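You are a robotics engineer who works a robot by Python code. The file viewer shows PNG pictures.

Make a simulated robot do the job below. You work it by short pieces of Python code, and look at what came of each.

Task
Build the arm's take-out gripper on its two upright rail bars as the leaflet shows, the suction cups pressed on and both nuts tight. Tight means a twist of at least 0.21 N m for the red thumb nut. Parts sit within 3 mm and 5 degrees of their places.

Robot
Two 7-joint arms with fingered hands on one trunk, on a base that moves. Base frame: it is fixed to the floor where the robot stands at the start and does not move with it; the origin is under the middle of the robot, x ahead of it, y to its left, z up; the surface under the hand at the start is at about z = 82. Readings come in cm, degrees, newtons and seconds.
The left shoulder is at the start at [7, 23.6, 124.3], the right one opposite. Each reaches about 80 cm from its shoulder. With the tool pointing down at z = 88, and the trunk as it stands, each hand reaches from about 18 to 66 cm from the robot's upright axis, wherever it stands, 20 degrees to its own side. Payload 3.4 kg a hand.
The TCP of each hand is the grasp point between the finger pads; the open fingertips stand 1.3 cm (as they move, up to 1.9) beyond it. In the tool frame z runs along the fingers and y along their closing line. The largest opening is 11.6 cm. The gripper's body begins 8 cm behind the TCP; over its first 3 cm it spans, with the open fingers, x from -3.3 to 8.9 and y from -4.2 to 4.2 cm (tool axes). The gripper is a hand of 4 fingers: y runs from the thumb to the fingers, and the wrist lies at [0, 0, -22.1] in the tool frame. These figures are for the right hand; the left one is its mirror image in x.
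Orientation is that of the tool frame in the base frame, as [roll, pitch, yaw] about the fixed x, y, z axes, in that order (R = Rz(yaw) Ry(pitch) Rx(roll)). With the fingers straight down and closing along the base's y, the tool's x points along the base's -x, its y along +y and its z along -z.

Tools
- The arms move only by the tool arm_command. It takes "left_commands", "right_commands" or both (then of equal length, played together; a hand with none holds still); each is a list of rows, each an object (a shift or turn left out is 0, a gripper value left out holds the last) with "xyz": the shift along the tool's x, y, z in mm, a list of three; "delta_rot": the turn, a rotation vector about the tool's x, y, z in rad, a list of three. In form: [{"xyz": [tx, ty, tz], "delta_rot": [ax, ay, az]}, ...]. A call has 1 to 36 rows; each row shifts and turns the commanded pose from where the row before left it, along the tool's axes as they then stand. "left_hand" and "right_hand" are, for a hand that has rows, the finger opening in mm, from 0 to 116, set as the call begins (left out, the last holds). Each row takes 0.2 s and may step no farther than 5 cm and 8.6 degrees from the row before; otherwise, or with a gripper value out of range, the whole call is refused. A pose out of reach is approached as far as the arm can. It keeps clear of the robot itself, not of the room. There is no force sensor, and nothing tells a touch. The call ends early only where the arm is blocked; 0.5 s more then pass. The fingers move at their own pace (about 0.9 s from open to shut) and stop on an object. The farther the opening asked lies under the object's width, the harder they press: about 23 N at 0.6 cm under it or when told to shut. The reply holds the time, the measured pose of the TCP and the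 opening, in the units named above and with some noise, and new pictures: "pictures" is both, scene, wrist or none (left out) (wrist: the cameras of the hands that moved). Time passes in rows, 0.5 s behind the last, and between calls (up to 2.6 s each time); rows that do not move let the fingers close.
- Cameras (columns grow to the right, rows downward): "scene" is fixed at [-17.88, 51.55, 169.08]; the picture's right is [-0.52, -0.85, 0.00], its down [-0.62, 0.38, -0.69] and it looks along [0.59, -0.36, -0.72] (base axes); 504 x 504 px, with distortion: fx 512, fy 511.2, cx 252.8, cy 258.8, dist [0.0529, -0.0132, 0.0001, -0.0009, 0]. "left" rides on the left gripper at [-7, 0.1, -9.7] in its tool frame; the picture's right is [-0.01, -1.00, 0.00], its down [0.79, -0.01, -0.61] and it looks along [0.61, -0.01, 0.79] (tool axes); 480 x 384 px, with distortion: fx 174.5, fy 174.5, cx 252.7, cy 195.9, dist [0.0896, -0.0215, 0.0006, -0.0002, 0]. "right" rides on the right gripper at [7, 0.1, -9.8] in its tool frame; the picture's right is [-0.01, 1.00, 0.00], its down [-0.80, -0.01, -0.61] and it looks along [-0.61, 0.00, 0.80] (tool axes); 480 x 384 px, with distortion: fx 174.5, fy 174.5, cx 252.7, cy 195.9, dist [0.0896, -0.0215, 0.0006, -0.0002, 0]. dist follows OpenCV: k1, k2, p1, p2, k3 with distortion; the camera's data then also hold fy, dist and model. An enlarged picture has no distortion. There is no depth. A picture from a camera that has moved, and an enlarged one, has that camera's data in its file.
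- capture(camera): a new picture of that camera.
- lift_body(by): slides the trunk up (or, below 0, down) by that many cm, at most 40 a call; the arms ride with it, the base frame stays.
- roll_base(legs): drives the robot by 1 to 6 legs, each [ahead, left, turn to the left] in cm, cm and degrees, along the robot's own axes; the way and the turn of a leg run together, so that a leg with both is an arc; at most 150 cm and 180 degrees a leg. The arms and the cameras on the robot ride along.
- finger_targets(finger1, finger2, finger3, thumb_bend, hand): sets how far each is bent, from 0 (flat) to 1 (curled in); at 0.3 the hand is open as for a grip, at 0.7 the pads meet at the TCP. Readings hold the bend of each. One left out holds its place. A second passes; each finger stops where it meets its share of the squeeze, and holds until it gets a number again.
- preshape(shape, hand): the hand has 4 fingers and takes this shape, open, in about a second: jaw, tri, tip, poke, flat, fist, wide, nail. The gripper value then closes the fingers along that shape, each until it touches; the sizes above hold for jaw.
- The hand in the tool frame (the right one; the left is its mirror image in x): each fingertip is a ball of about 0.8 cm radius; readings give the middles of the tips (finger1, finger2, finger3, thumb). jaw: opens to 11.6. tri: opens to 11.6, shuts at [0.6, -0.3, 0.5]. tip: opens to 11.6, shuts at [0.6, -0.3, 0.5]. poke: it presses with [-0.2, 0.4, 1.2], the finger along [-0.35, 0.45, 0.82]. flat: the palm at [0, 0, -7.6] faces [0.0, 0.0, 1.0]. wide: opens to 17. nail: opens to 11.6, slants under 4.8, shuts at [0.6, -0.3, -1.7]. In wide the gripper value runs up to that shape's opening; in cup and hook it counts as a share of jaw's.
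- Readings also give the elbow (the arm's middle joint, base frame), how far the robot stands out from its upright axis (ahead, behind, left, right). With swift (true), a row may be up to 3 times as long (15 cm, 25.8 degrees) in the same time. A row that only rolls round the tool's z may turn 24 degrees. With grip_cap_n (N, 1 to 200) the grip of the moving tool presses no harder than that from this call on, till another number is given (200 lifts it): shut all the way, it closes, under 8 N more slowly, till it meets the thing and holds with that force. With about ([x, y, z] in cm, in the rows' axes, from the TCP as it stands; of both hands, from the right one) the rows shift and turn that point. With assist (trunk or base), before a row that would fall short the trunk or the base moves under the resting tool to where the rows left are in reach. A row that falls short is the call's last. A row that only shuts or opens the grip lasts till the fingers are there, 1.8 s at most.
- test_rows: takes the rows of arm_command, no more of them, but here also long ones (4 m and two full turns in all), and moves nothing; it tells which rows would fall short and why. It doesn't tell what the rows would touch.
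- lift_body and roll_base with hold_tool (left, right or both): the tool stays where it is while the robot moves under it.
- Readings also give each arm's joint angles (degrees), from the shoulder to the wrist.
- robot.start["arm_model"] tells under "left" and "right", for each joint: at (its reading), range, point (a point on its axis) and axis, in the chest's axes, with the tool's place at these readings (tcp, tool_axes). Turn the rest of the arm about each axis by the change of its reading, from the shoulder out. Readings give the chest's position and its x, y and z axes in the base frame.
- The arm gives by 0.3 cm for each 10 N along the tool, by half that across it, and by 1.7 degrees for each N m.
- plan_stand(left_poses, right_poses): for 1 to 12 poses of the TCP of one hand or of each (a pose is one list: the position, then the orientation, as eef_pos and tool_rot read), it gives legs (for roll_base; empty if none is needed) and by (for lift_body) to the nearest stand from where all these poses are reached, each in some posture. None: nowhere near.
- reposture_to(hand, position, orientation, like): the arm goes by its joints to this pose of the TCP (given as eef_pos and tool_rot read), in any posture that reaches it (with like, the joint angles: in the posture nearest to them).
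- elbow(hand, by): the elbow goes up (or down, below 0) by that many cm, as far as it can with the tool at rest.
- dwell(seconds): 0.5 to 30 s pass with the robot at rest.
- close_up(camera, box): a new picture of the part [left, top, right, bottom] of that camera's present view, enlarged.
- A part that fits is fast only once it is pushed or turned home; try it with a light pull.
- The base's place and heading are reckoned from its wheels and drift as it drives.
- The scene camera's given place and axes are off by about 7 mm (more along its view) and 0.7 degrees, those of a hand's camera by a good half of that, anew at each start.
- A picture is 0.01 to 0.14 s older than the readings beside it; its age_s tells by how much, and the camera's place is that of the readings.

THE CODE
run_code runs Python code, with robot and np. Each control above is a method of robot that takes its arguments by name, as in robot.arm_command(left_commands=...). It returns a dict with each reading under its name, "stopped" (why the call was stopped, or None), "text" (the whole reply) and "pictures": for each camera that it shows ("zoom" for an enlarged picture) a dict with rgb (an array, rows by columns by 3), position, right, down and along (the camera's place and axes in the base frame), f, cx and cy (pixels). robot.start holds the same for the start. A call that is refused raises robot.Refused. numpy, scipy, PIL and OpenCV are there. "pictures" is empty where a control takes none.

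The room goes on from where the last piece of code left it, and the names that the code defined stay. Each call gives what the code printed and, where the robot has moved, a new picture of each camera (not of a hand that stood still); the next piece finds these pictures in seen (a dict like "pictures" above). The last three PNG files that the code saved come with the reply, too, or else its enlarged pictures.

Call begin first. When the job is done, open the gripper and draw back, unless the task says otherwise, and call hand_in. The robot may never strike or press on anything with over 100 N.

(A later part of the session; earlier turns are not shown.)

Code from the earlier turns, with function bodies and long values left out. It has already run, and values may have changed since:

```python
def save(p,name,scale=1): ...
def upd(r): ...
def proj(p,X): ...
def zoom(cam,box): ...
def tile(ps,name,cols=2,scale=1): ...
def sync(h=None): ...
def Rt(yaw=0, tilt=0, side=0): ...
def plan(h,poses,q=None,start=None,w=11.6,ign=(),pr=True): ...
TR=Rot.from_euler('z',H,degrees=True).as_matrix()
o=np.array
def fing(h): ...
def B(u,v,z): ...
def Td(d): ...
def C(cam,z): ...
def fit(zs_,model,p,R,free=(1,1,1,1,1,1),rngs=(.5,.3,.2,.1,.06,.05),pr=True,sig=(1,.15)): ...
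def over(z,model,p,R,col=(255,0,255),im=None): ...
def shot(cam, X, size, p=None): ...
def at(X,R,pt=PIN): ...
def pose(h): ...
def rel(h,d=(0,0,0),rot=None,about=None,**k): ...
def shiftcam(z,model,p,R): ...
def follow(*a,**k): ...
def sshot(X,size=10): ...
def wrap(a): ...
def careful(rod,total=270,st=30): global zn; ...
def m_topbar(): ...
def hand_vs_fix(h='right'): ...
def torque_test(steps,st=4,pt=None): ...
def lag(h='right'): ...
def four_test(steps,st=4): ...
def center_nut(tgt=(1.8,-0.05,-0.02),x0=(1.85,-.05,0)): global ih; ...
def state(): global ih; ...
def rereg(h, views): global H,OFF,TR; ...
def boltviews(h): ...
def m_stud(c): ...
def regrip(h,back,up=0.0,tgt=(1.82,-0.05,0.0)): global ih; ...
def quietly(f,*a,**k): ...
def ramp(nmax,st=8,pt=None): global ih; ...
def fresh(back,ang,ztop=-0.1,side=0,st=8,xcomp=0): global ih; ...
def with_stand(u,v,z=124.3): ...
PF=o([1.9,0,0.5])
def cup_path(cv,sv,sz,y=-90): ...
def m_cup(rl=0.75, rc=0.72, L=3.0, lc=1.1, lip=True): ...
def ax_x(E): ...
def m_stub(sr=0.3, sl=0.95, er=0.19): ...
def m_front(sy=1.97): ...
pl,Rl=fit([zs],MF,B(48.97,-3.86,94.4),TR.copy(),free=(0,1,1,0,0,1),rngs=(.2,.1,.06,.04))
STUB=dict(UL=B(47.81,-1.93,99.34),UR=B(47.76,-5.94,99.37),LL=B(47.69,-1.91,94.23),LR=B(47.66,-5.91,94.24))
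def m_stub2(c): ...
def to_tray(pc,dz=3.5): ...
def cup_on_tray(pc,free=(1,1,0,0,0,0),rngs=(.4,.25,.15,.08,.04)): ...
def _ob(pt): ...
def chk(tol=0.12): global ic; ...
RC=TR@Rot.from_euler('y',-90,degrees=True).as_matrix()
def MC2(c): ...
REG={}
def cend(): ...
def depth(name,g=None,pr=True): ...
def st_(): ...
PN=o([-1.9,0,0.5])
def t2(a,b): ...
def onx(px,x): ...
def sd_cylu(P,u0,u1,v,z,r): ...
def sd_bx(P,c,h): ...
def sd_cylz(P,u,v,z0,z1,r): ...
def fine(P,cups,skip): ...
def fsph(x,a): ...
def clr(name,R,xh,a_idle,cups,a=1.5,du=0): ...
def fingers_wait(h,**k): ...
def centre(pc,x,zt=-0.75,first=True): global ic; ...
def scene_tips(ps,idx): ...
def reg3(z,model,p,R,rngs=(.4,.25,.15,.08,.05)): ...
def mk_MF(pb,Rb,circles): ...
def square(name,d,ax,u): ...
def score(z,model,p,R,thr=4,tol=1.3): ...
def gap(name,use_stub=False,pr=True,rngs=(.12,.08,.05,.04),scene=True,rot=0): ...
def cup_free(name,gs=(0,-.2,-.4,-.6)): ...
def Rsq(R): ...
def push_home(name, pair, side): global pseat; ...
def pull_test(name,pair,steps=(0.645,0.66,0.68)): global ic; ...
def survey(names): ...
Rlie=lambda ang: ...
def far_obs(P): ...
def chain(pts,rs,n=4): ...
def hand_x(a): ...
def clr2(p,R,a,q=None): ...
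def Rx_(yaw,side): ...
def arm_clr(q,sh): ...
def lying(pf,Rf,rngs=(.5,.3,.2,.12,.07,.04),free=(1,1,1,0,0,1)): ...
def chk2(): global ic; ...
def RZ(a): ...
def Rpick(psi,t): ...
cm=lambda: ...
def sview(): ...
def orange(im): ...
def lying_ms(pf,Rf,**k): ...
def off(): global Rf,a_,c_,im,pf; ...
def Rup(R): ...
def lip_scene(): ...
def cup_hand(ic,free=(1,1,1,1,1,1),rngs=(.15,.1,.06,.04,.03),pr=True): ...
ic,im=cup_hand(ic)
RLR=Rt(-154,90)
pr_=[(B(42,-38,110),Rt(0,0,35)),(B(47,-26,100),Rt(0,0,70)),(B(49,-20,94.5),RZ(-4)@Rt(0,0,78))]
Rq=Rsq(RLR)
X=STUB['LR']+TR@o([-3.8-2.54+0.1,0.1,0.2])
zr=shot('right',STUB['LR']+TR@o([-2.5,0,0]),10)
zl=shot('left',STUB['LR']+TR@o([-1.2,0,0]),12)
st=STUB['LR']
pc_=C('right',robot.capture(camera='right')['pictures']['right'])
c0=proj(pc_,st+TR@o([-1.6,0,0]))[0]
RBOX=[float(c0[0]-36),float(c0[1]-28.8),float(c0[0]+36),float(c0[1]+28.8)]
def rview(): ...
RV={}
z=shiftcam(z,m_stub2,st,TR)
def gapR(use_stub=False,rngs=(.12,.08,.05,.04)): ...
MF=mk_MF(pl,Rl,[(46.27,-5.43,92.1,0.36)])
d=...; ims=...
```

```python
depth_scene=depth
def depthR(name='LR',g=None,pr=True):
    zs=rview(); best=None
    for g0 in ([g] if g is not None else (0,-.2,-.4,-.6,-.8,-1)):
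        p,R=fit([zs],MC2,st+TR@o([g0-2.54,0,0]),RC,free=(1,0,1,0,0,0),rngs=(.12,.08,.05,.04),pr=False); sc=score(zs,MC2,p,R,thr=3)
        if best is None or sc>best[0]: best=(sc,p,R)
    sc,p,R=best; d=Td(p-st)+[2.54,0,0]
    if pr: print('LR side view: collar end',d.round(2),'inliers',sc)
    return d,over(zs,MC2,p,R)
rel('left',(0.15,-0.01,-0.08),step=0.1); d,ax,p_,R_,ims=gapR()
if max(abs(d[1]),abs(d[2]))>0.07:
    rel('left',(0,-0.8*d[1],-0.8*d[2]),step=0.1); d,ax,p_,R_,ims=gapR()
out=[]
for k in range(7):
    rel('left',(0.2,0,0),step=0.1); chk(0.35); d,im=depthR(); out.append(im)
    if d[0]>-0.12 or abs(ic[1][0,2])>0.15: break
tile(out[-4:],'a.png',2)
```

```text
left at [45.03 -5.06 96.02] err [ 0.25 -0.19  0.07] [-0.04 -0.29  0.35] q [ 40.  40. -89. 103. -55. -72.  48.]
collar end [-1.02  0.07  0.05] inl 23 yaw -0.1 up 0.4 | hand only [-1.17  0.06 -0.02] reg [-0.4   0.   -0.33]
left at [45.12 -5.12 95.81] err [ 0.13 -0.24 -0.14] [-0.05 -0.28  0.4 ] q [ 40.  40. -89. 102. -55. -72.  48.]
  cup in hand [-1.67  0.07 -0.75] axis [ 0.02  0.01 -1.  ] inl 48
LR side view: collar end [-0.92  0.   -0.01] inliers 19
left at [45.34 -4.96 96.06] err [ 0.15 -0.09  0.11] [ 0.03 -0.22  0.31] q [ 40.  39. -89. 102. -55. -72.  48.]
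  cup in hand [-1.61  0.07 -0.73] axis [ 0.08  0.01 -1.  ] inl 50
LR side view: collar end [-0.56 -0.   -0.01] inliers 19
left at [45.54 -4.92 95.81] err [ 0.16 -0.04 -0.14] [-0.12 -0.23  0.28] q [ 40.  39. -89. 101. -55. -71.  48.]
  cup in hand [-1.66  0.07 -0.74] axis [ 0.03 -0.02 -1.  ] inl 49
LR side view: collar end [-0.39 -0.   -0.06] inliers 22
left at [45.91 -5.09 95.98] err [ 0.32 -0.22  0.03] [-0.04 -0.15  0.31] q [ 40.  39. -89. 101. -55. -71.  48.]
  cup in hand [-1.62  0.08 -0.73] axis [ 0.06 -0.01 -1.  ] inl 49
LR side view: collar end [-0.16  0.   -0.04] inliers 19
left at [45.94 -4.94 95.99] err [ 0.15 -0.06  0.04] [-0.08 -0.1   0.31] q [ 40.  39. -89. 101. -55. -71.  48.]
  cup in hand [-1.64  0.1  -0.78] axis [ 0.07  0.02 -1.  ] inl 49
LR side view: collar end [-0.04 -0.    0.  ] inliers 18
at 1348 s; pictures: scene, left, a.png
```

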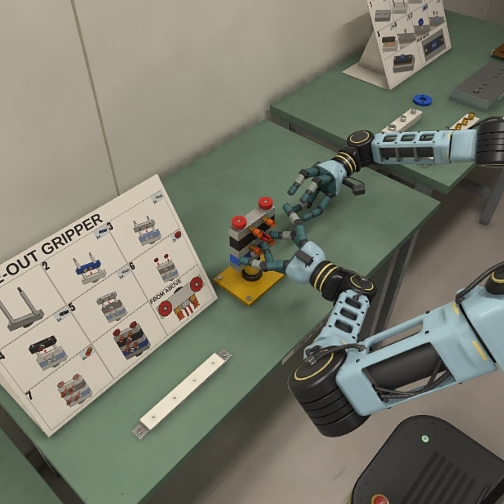

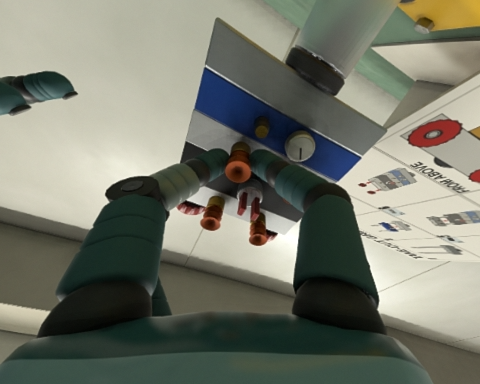

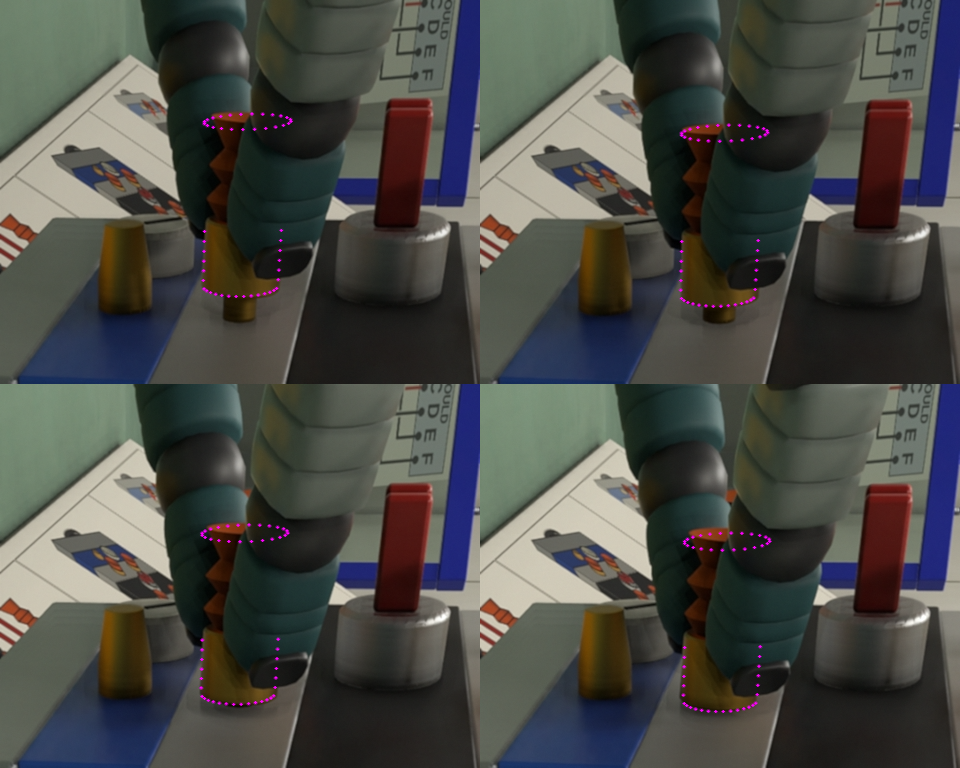

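```python
depth=depthR
out=push_home('LR',('finger1','thumb_bend'),+1)
tile(out,'a.png',2)
```

```text
left at [46.3  -5.07 96.02] err [ 0.22 -0.19  0.07] [-0.12 -0.16  0.34] q [ 41.  39. -88. 101. -55. -70.  48.]
LR side view: collar end [-0.08  0.   -0.06] inliers 21
left at [46.14 -5.11 95.96] err [ 0.2  -0.23  0.01] [-0.11 -0.21  0.14] q [ 41.  39. -88. 101. -55. -70.  48.]
fingers w 2.24 bend [0.62, 0.24, 0.24, 0.64] [[-1.85, 1.81, 0.6], [1.93, 7.12, 0.22], [1.89, -7.16, 0.2], [-1.85, -1.75, 0.56]]
left at [42.82 -4.93 95.95] err [ 0.24 -0.06  0.  ] [ 0.17 -0.18  0.25] q [ 39.  41. -91. 106. -57. -75.  47.]
LR side view: collar end [-0.1  -0.    0.01] inliers 27
fingers w 0.21 bend [0.7, 0.24, 0.24, 0.7] [[-1.9, 0.95, 0.45], [1.93, 7.12, 0.22], [1.89, -7.16, 0.2], [-1.95, -0.82, 0.43]]
fingers w 0.21 bend [0.7, 0.24, 0.24, 0.7] [[-1.9, 0.95, 0.45], [1.93, 7.12, 0.22], [1.89, -7.16, 0.2], [-1.95, -0.82, 0.43]]
left at [43.63 -4.36 95.49] err [ 0.3  -0.2  -0.11] [-0.03 -0.25  0.34] q [ 39.  41. -90. 105. -57. -74.  48.]
left at [44.02 -4.32 95.51] err [ 0.28 -0.16 -0.09] [ 0.   -0.23  0.26] q [ 39.  41. -90. 104. -57. -73.  48.]
LR side view: collar end [-0.01  0.    0.01] inliers 24
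left at [43.98 -4.51 95.54] err [-0.11 -0.36 -0.06] [-0.17 -0.12  0.05] q [ 39.  41. -90. 104. -56. -73.  49.]
LR side view: collar end [-0.02 -0.   -0.03] inliers 19
left at [44.13 -4.53 95.59] err [-0.31 -0.38 -0.01] [-0.03 -0.1  -0.09] q [ 39.  41. -90. 104. -56. -72.  49.]
LR side view: collar end [-0.02 -0.   -0.08] inliers 17
at 1362 s; pictures: scene, left, a.png
```

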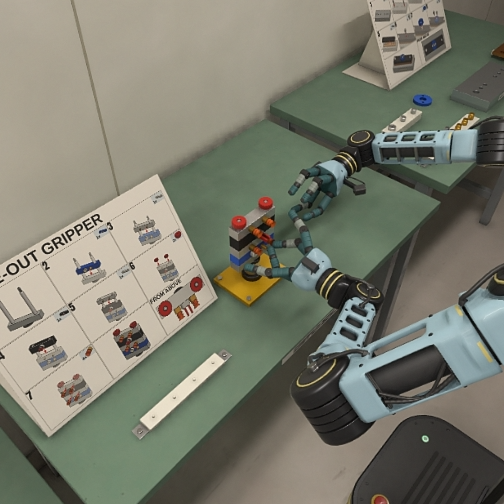

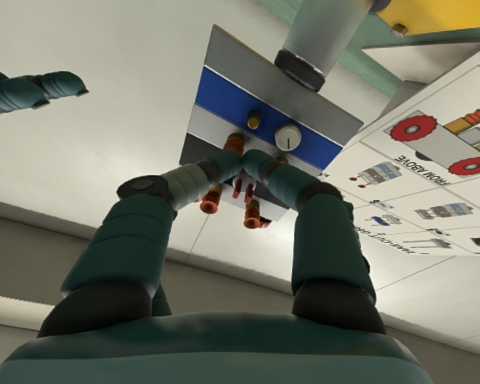

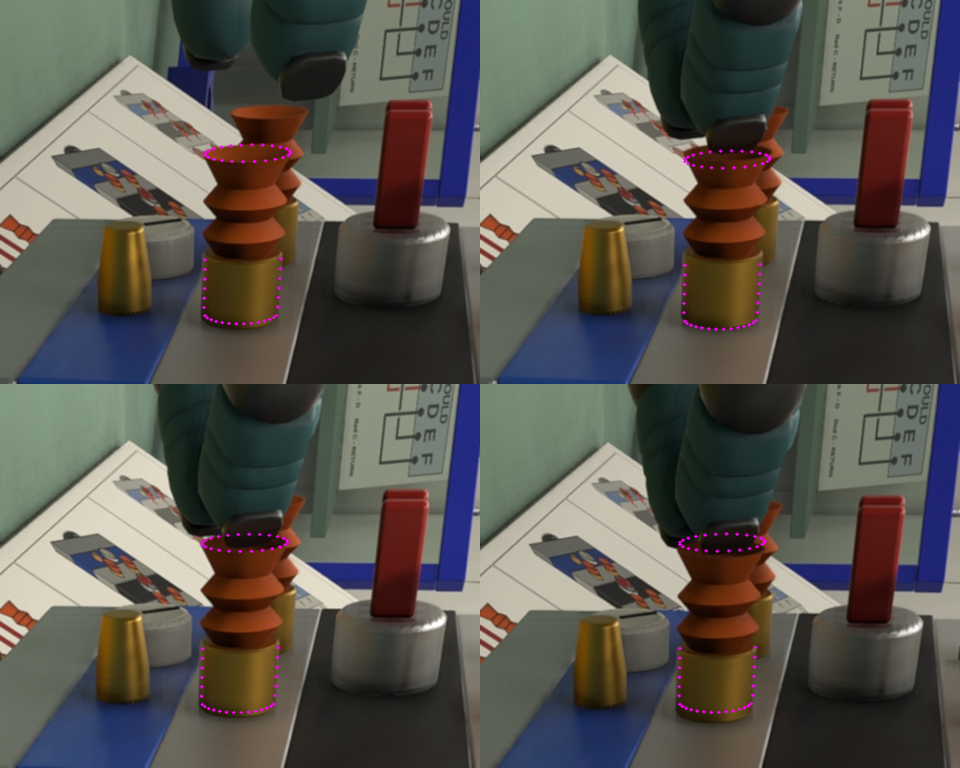

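```python
out=pull_test('LR',('finger1','thumb_bend'),steps=(0.645,0.66,0.675))
tile(out,'a.png',2)
```

```text
left at [43.61 -4.4  95.61] err [ 0.18 -0.24  0.01] [-0.   -0.27  0.35] q [ 39.  41. -90. 104. -57. -73.  48.]
left at [42.93 -5.2  95.92] err [ 0.14 -0.33 -0.03] [-0.1  -0.24  0.32] q [ 38.  41. -90. 106. -57. -74.  47.]
LR side view: collar end [-0.1  -0.    0.02] inliers 23
fingers w 2.44 bend [0.62, 0.24, 0.24, 0.61] [[-1.89, 1.88, 0.48], [1.93, 7.12, 0.22], [1.89, -7.16, 0.2], [-1.85, -1.97, 0.43]]
left at [46.01 -5.   96.07] err [ 0.22 -0.12  0.12] [ 0.01 -0.2   0.36] q [ 41.  39. -89. 101. -54. -71.  48.]
  cup in hand [-1.86  0.04 -0.78] axis [ 0.01  0.04 -1.  ] inl 50
fingers w 1.15 bend [0.66, 0.24, 0.24, 0.66] [[-1.89, 1.47, 0.59], [1.93, 7.12, 0.22], [1.89, -7.16, 0.2], [-1.85, -1.19, 0.41]]
  cup in hand [-1.87  0.11 -0.82] axis [ 0.01  0.04 -1.  ] inl 48
left at [45.91 -5.13 96.03] err [ 0.32 -0.26  0.08] [-0.02 -0.27  0.31] q [ 41.  39. -89. 101. -54. -71.  48.]
  cup in hand [-1.87  0.11 -0.82] axis [ 0.01  0.04 -1.  ] inl 48
LR side view: collar end [-0.1  -0.   -0.03] inliers 22
left at [45.69 -5.   96.01] err [ 0.31 -0.13  0.06] [ 0.01 -0.18  0.4 ] q [ 41.  39. -89. 102. -55. -72.  48.]
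  cup in hand [-1.83  0.14 -0.68] axis [ 0.01  0.04 -1.  ] inl 49
LR side view: collar end [-0.05  0.    0.01] inliers 22
left at [45.69 -5.09 96.04] err [ 0.45 -0.21  0.09] [-0.02 -0.27  0.4 ] q [ 41.  39. -89. 102. -55. -72.  48.]
  cup in hand [-1.87  0.14 -0.61] axis [ 0.04  0.04 -1.  ] inl 36
LR side view: collar end [-0.06  0.    0.01] inliers 24
at 1376 s; pictures: scene, left, a.png
```

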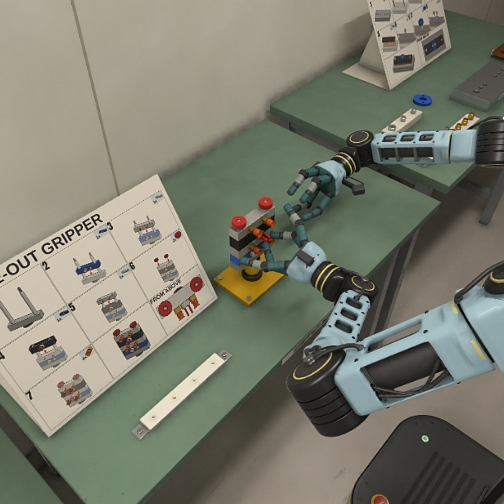

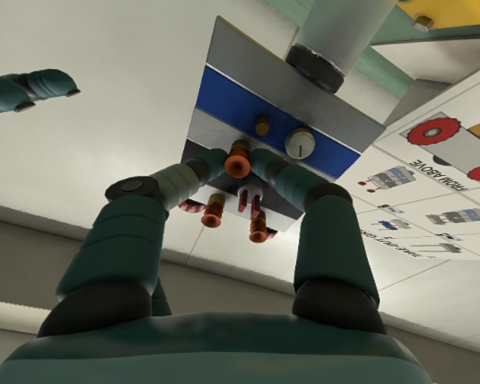

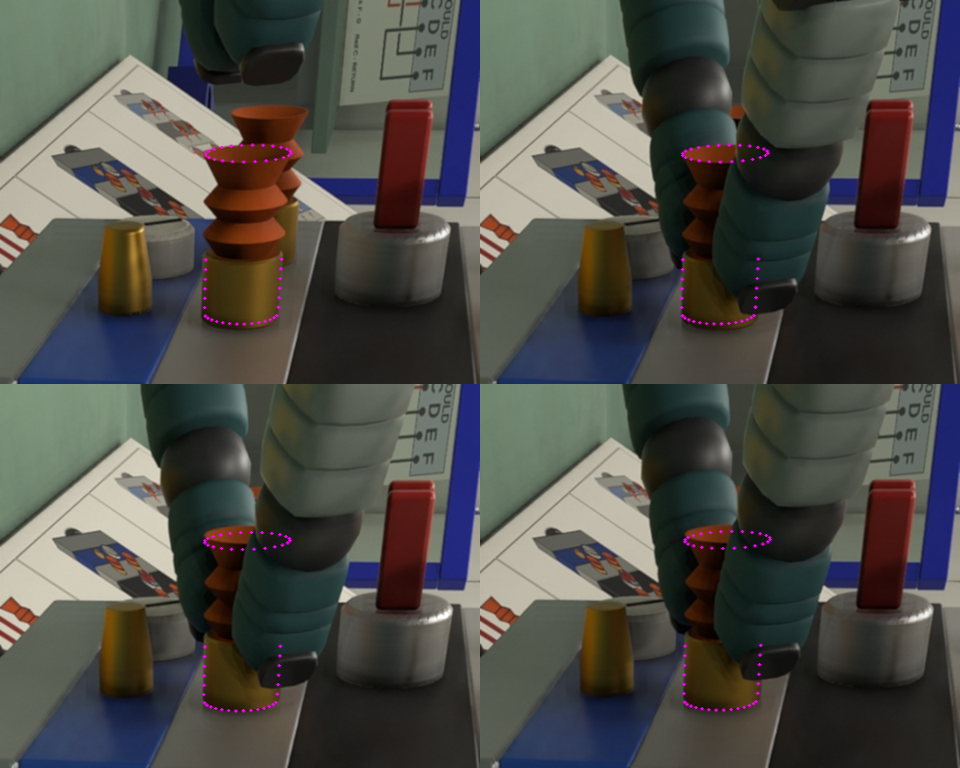

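```python
depth=depth_scene
rel('left',(0.12,0,0),step=0.1)
fingers_wait('left',finger1=0.635,thumb_bend=0.635)
rel('left',(-3.2,0,0),step=0.4); rel('left',(-3.5,1.5,2),step=1)
fingers_wait('left',finger1=0.35,thumb_bend=0.35)
follow('left',[at(B(38,-3.9,96),Rt(-180,90),PN)],step=1.5,astep=5)
zl=shot('left',B(47,-3.9,96),20); zr=shot('right',B(47.5,-5,97),17); zs=sshot(B(47.5,-3.9,96),17)
lf=robot.close_up(camera='scene',box=[100,255,220,375])['pictures']['zoom']
tile([np.rot90(zl['rgb'],2).copy(),np.rot90(zr['rgb'],1).copy(),zs,lf],'a.png',2,scale=1.3)
```

```text
left at [45.69 -5.07 96.  ] err [ 0.34 -0.2   0.05] [-0.02 -0.31  0.37] q [ 41.  39. -89. 102. -55. -72.  48.]
fingers w 2.22 bend [0.62, 0.24, 0.24, 0.63] [[-1.92, 1.87, 0.68], [1.93, 7.12, 0.22], [1.89, -7.16, 0.2], [-1.84, -1.84, 0.49]]
left at [42.33 -4.9  95.93] err [ 0.17 -0.02 -0.02] [-0.04 -0.27  0.44] q [ 38.  42. -90. 107. -57. -75.  46.]
left at [38.82 -3.67 97.91] err [ 0.16 -0.3  -0.04] [ 0.01 -0.23  0.3 ] q [ 37.  48. -92. 117. -58. -79.  44.]
fingers w 10.21 bend [0.35, 0.24, 0.24, 0.34] [[-1.91, 5.81, 0.54], [1.93, 7.12, 0.22], [1.89, -7.16, 0.2], [-1.79, -5.96, 0.44]]
left at [37.6  -3.96 97.76] err [ 0.1  -0.06 -0.14] [-0.16 -0.19  0.08] q [ 39.  46. -96. 119. -56. -84.  17.]
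at 1389 s; pictures: scene, left, a.png
```

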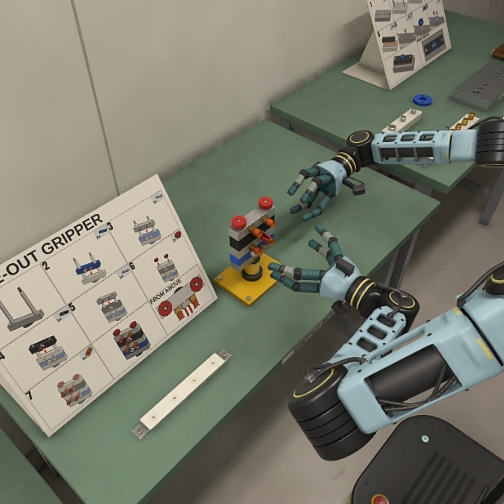

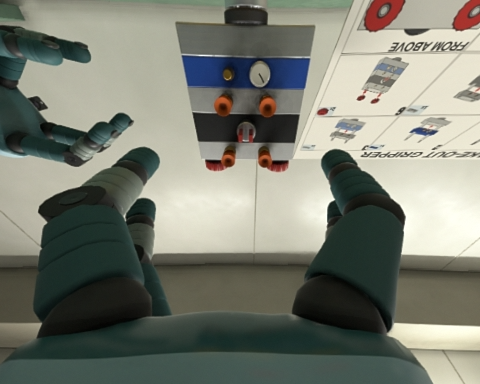

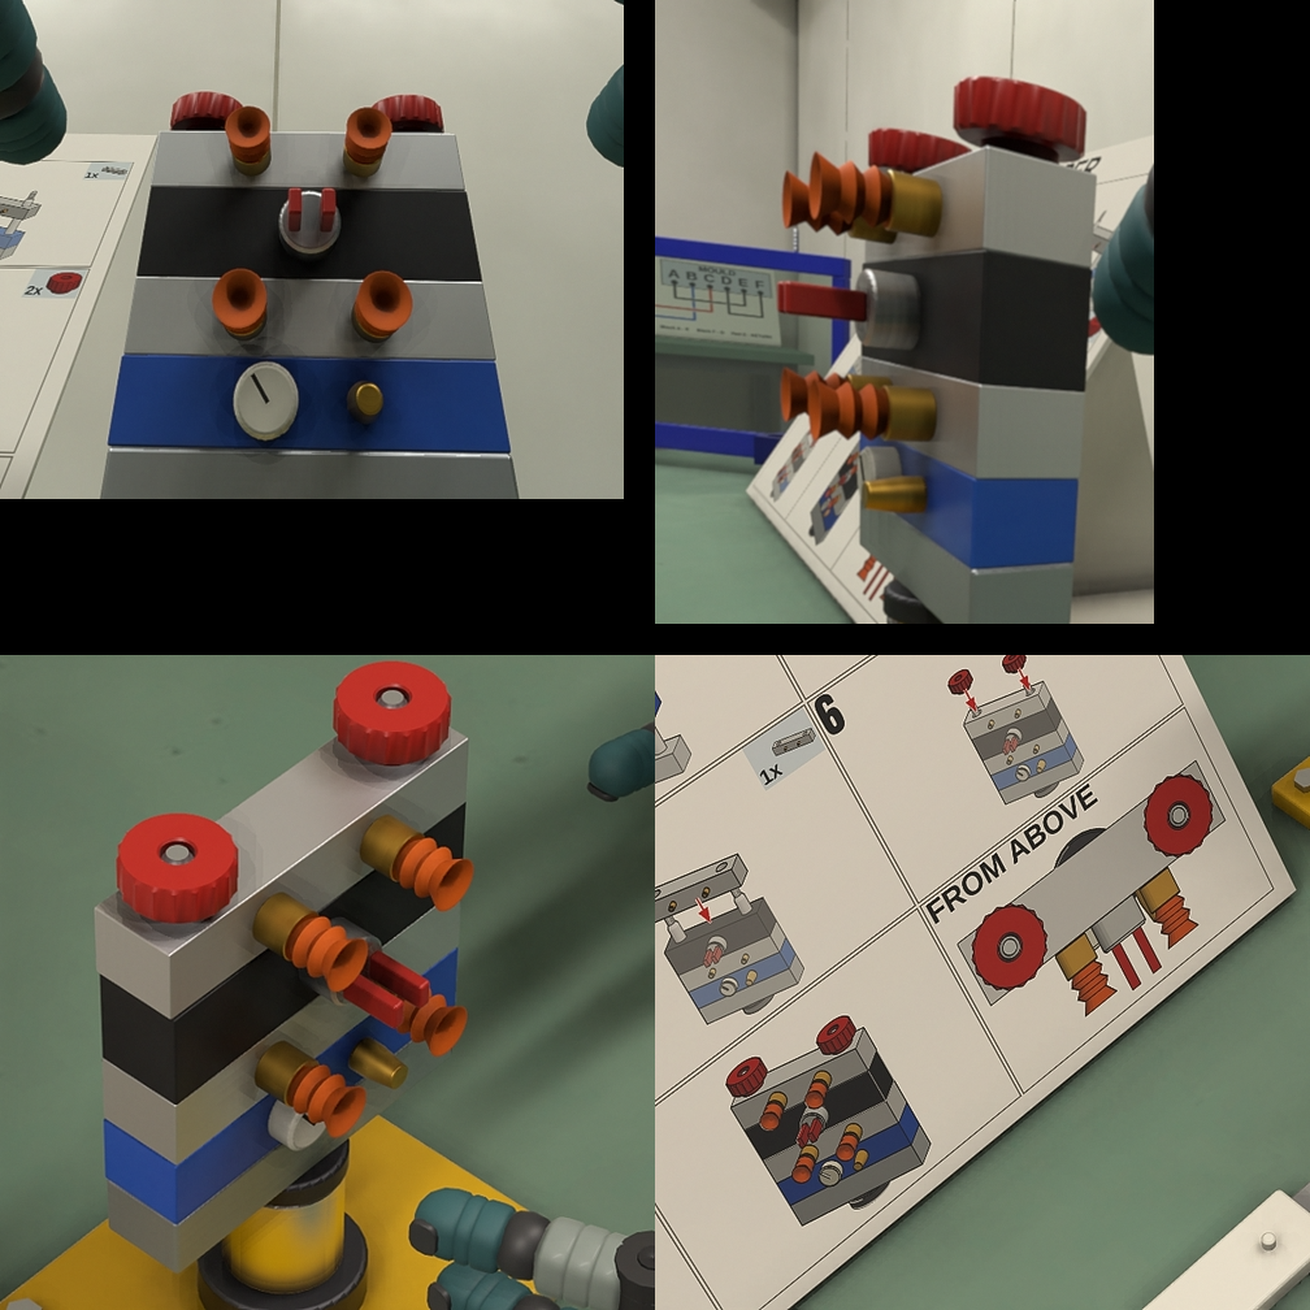

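```python
import glob
from PIL import Image
survey(['UL','UR','LL','LR'])
f=glob.glob('**/3409_zoom.png',recursive=True)+glob.glob('/tmp/**/3409_zoom.png',recursive=True); print(f[:1])
new=sshot(STUB['UL']+TR@o([-1.3,0,0]),7.5)['rgb']
ims=[new]
if f:
    old=np.array(Image.open(f[0]).convert('RGB')); df=np.clip(np.abs(old.astype(int)-new.astype(int))*3,0,255).astype(np.uint8); ims=[old,new,df]
s0=robot.start['pictures']['scene']['rgb']; s1=robot.capture(camera='scene')['pictures']['scene']['rgb']
ims.append(np.clip(np.abs(s0.astype(int)-s1.astype(int))*2,0,255).astype(np.uint8))
tile(ims,'c.png',2)
```

```text
UL collar [-0.05  0.02  0.08] lip [-2.59  0.01 -0.01] yaw 0.4 up 1.9 23 36
UR collar [-0.04  0.01  0.04] lip [-2.58 -0.   -0.02] yaw 0.4 up 1.5 24 33
LL collar [-0.07  0.06  0.08] lip [-2.6   0.01  0.04] yaw 1.2 up 0.9 33 34
LR collar [-0.06 -0.   -0.04] lip [-2.6   0.01  0.04] yaw -0.3 up -1.7 19 27
['pics/3409_zoom.png']
at 1389 s; pictures: a.png, b.png, c.png
```

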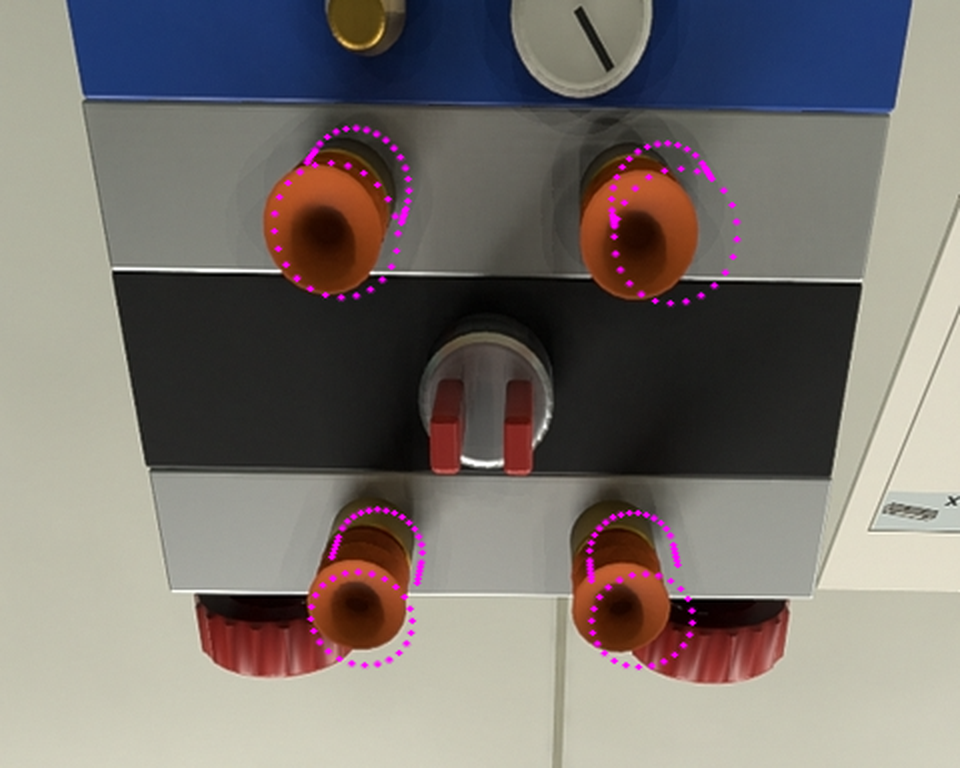

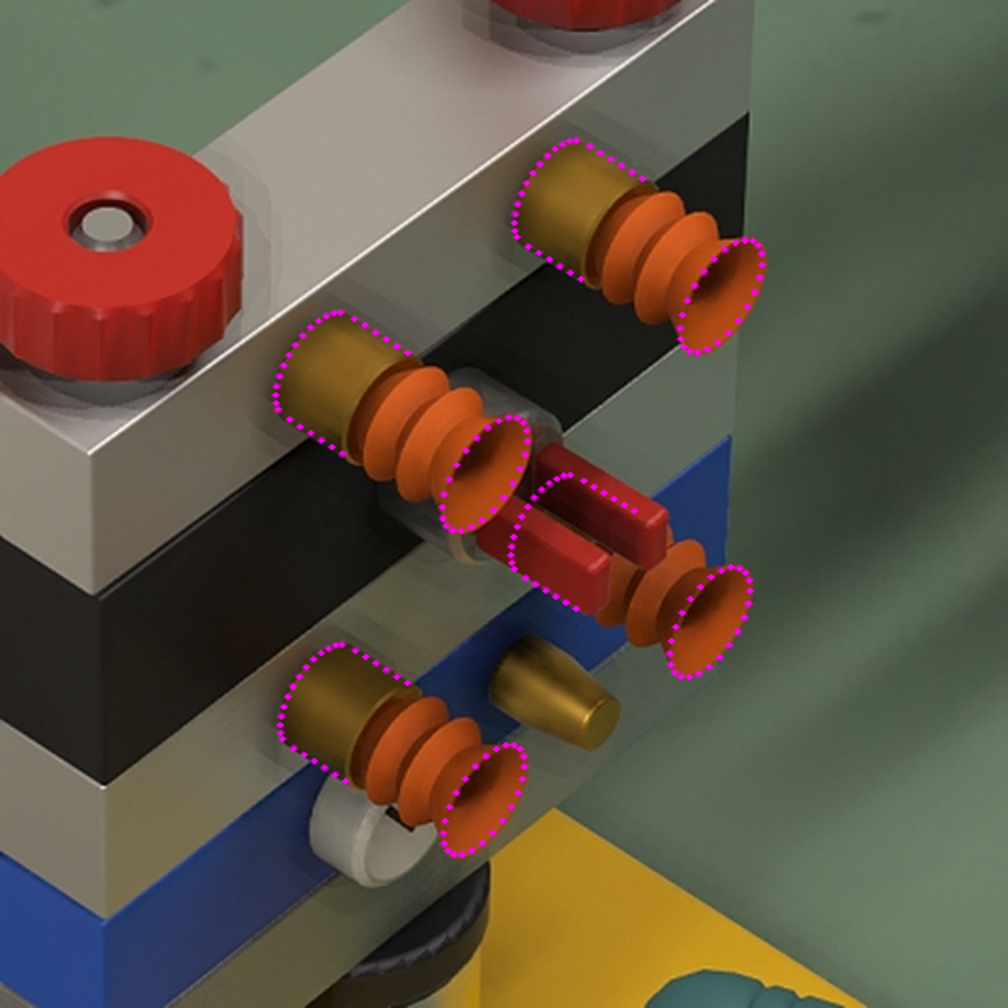

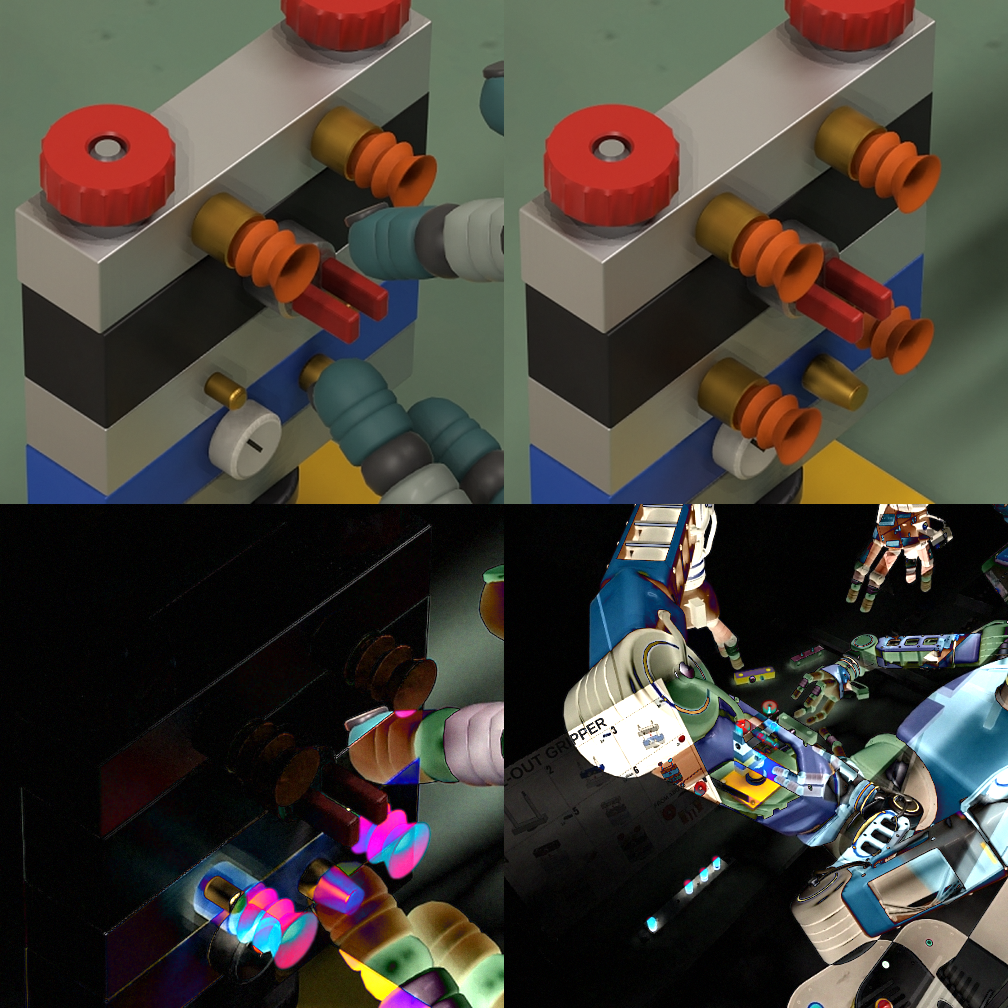

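```python
sync()
follow('right',[(B(46,-27,101),Rt(0,0,68)),(B(40,-37,110),Rt(0,0,35)),(B(34,-40,115),Rt(0,0,0))])
pl_=[at(B(37.5,0,98),Rt(-140,90),PF),at(B(38,7,99),Rt(-100,65),PF),at(B(37,13,101),Rt(-90,30),PF),at(B(33,22,104),Rt(-90,0),PF)]
plan('left',pl_,w=13); follow('left',pl_)
for h in('left','right'): upd(robot.preshape(shape='jaw',hand=h)); fing(h)
upd(robot.dwell(seconds=3))
save(sshot(B(47.5,-3.9,94),24),'a.png',1.6)
```

```text
right at [ 34.04 -40.4  115.19] err [ 0.04 -0.4   0.19] [ 0.12 -0.39 -0.08] q [  94.   55.  -72.  108.   99. -108.  -35.]
[37.   -1.22 96.54] err 0.00 (np.float64(6.0), 'front') [ 33.  52. -92. 119. -60. -79.  60.] elbow [  8.  26. 109.]
[37.41  5.13 98.91] err 0.00 (np.float64(4.8), 'front') [ 38.  73. -77. 138. -17. -64.  84.] elbow [  4.  31. 117.]
[ 36.75  11.1  101.43] err 0.00 (np.float64(6.1), 'fixture') [ 55.  80. -63. 131.  57. -69.  55.] elbow [  4.  32. 122.]
[ 33.   20.1 104.5] err 0.00 (np.float64(12.5), 'fixture') [ 64.  78. -58. 108.  87. -97.  29.] elbow [  5.  32. 123.]
left at [ 33.32  19.98 104.71] err [ 0.32 -0.12  0.21] [-0.22 -0.09 -0.02] q [ 60.  77. -54. 108.  86. -98.  29.]
jaw w 11.53 bend [0.3, 0.3, 0.3, 0.31] [[-1.88, 6.59, 0.43], [1.91, 6.53, 0.47], [1.86, -6.61, 0.47], [-1.87, -6.6, 0.42]]
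jaw w 11.37 bend [0.3, 0.3, 0.3, 0.31] [[1.96, 6.62, 0.44], [-1.85, 6.51, 0.44], [-1.86, -6.6, 0.52], [1.93, -6.52, 0.38]]
at 1402 s; pictures: scene, right, left, a.png
```

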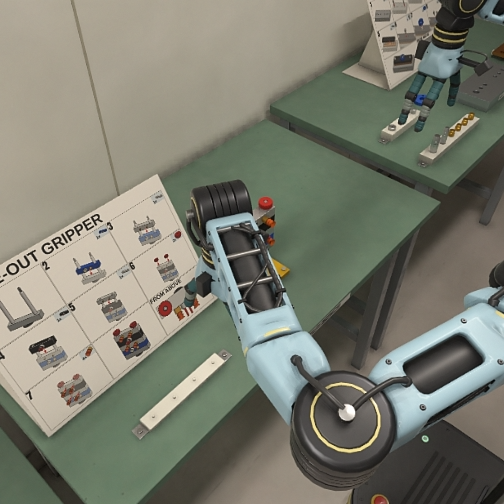

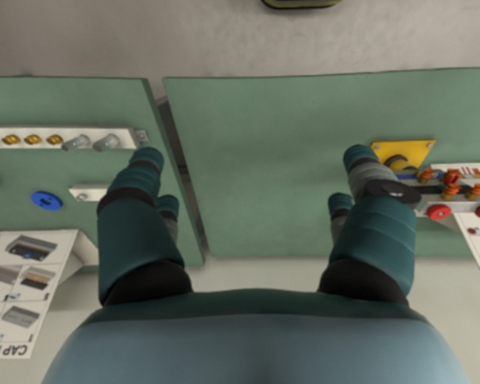

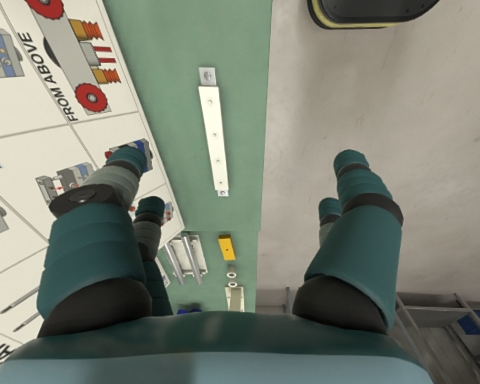

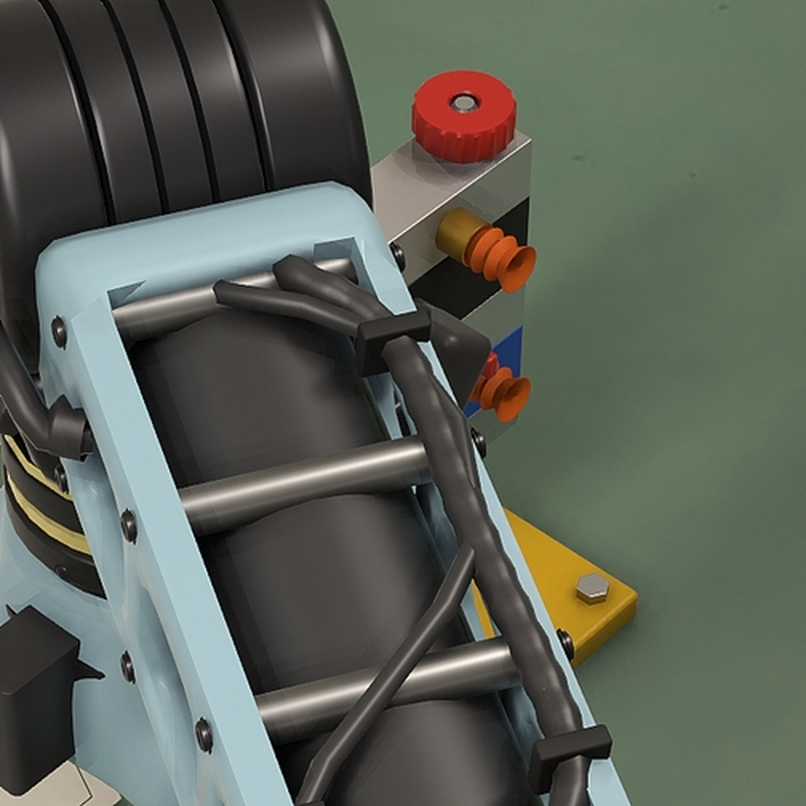

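```python
sync('left'); follow('left',[(B(32,36,100),Rt(-90,0))],step=3)
save(sshot(B(47.5,-3.9,94),24),'a.png',1.6)
```

```text
left at [31.72 35.86 99.8 ] err [-0.28 -0.14 -0.2 ] [-0.16 -0.02  0.03] q [ 52.  87. -56.  88.  88. -86.   0.]
at 1403 s; pictures: scene, left, a.png
```

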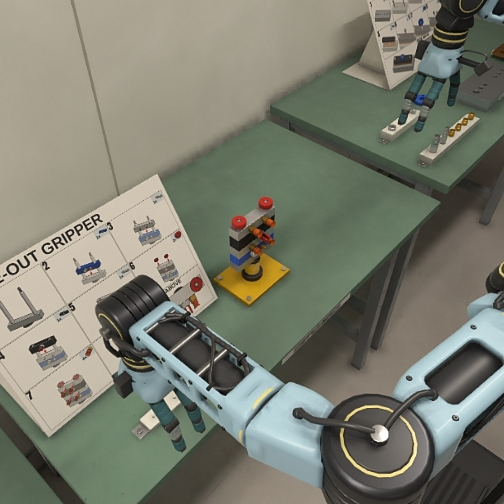

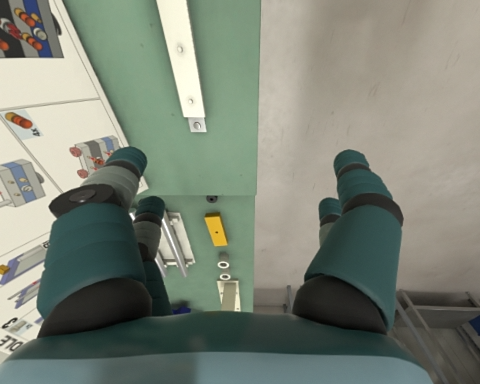

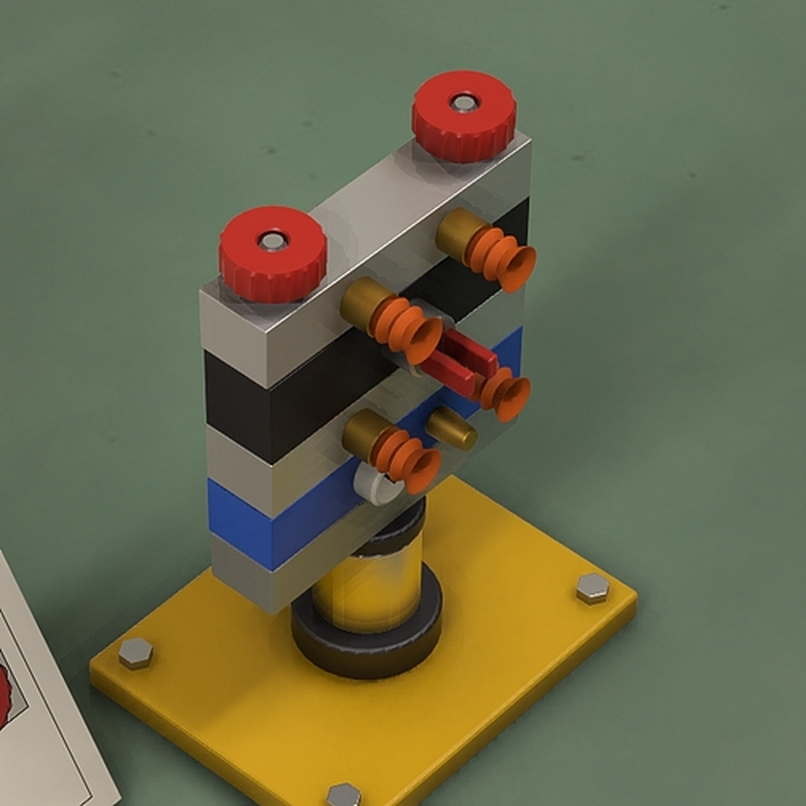

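Request:
hand_in()

```text
Handed in.
```

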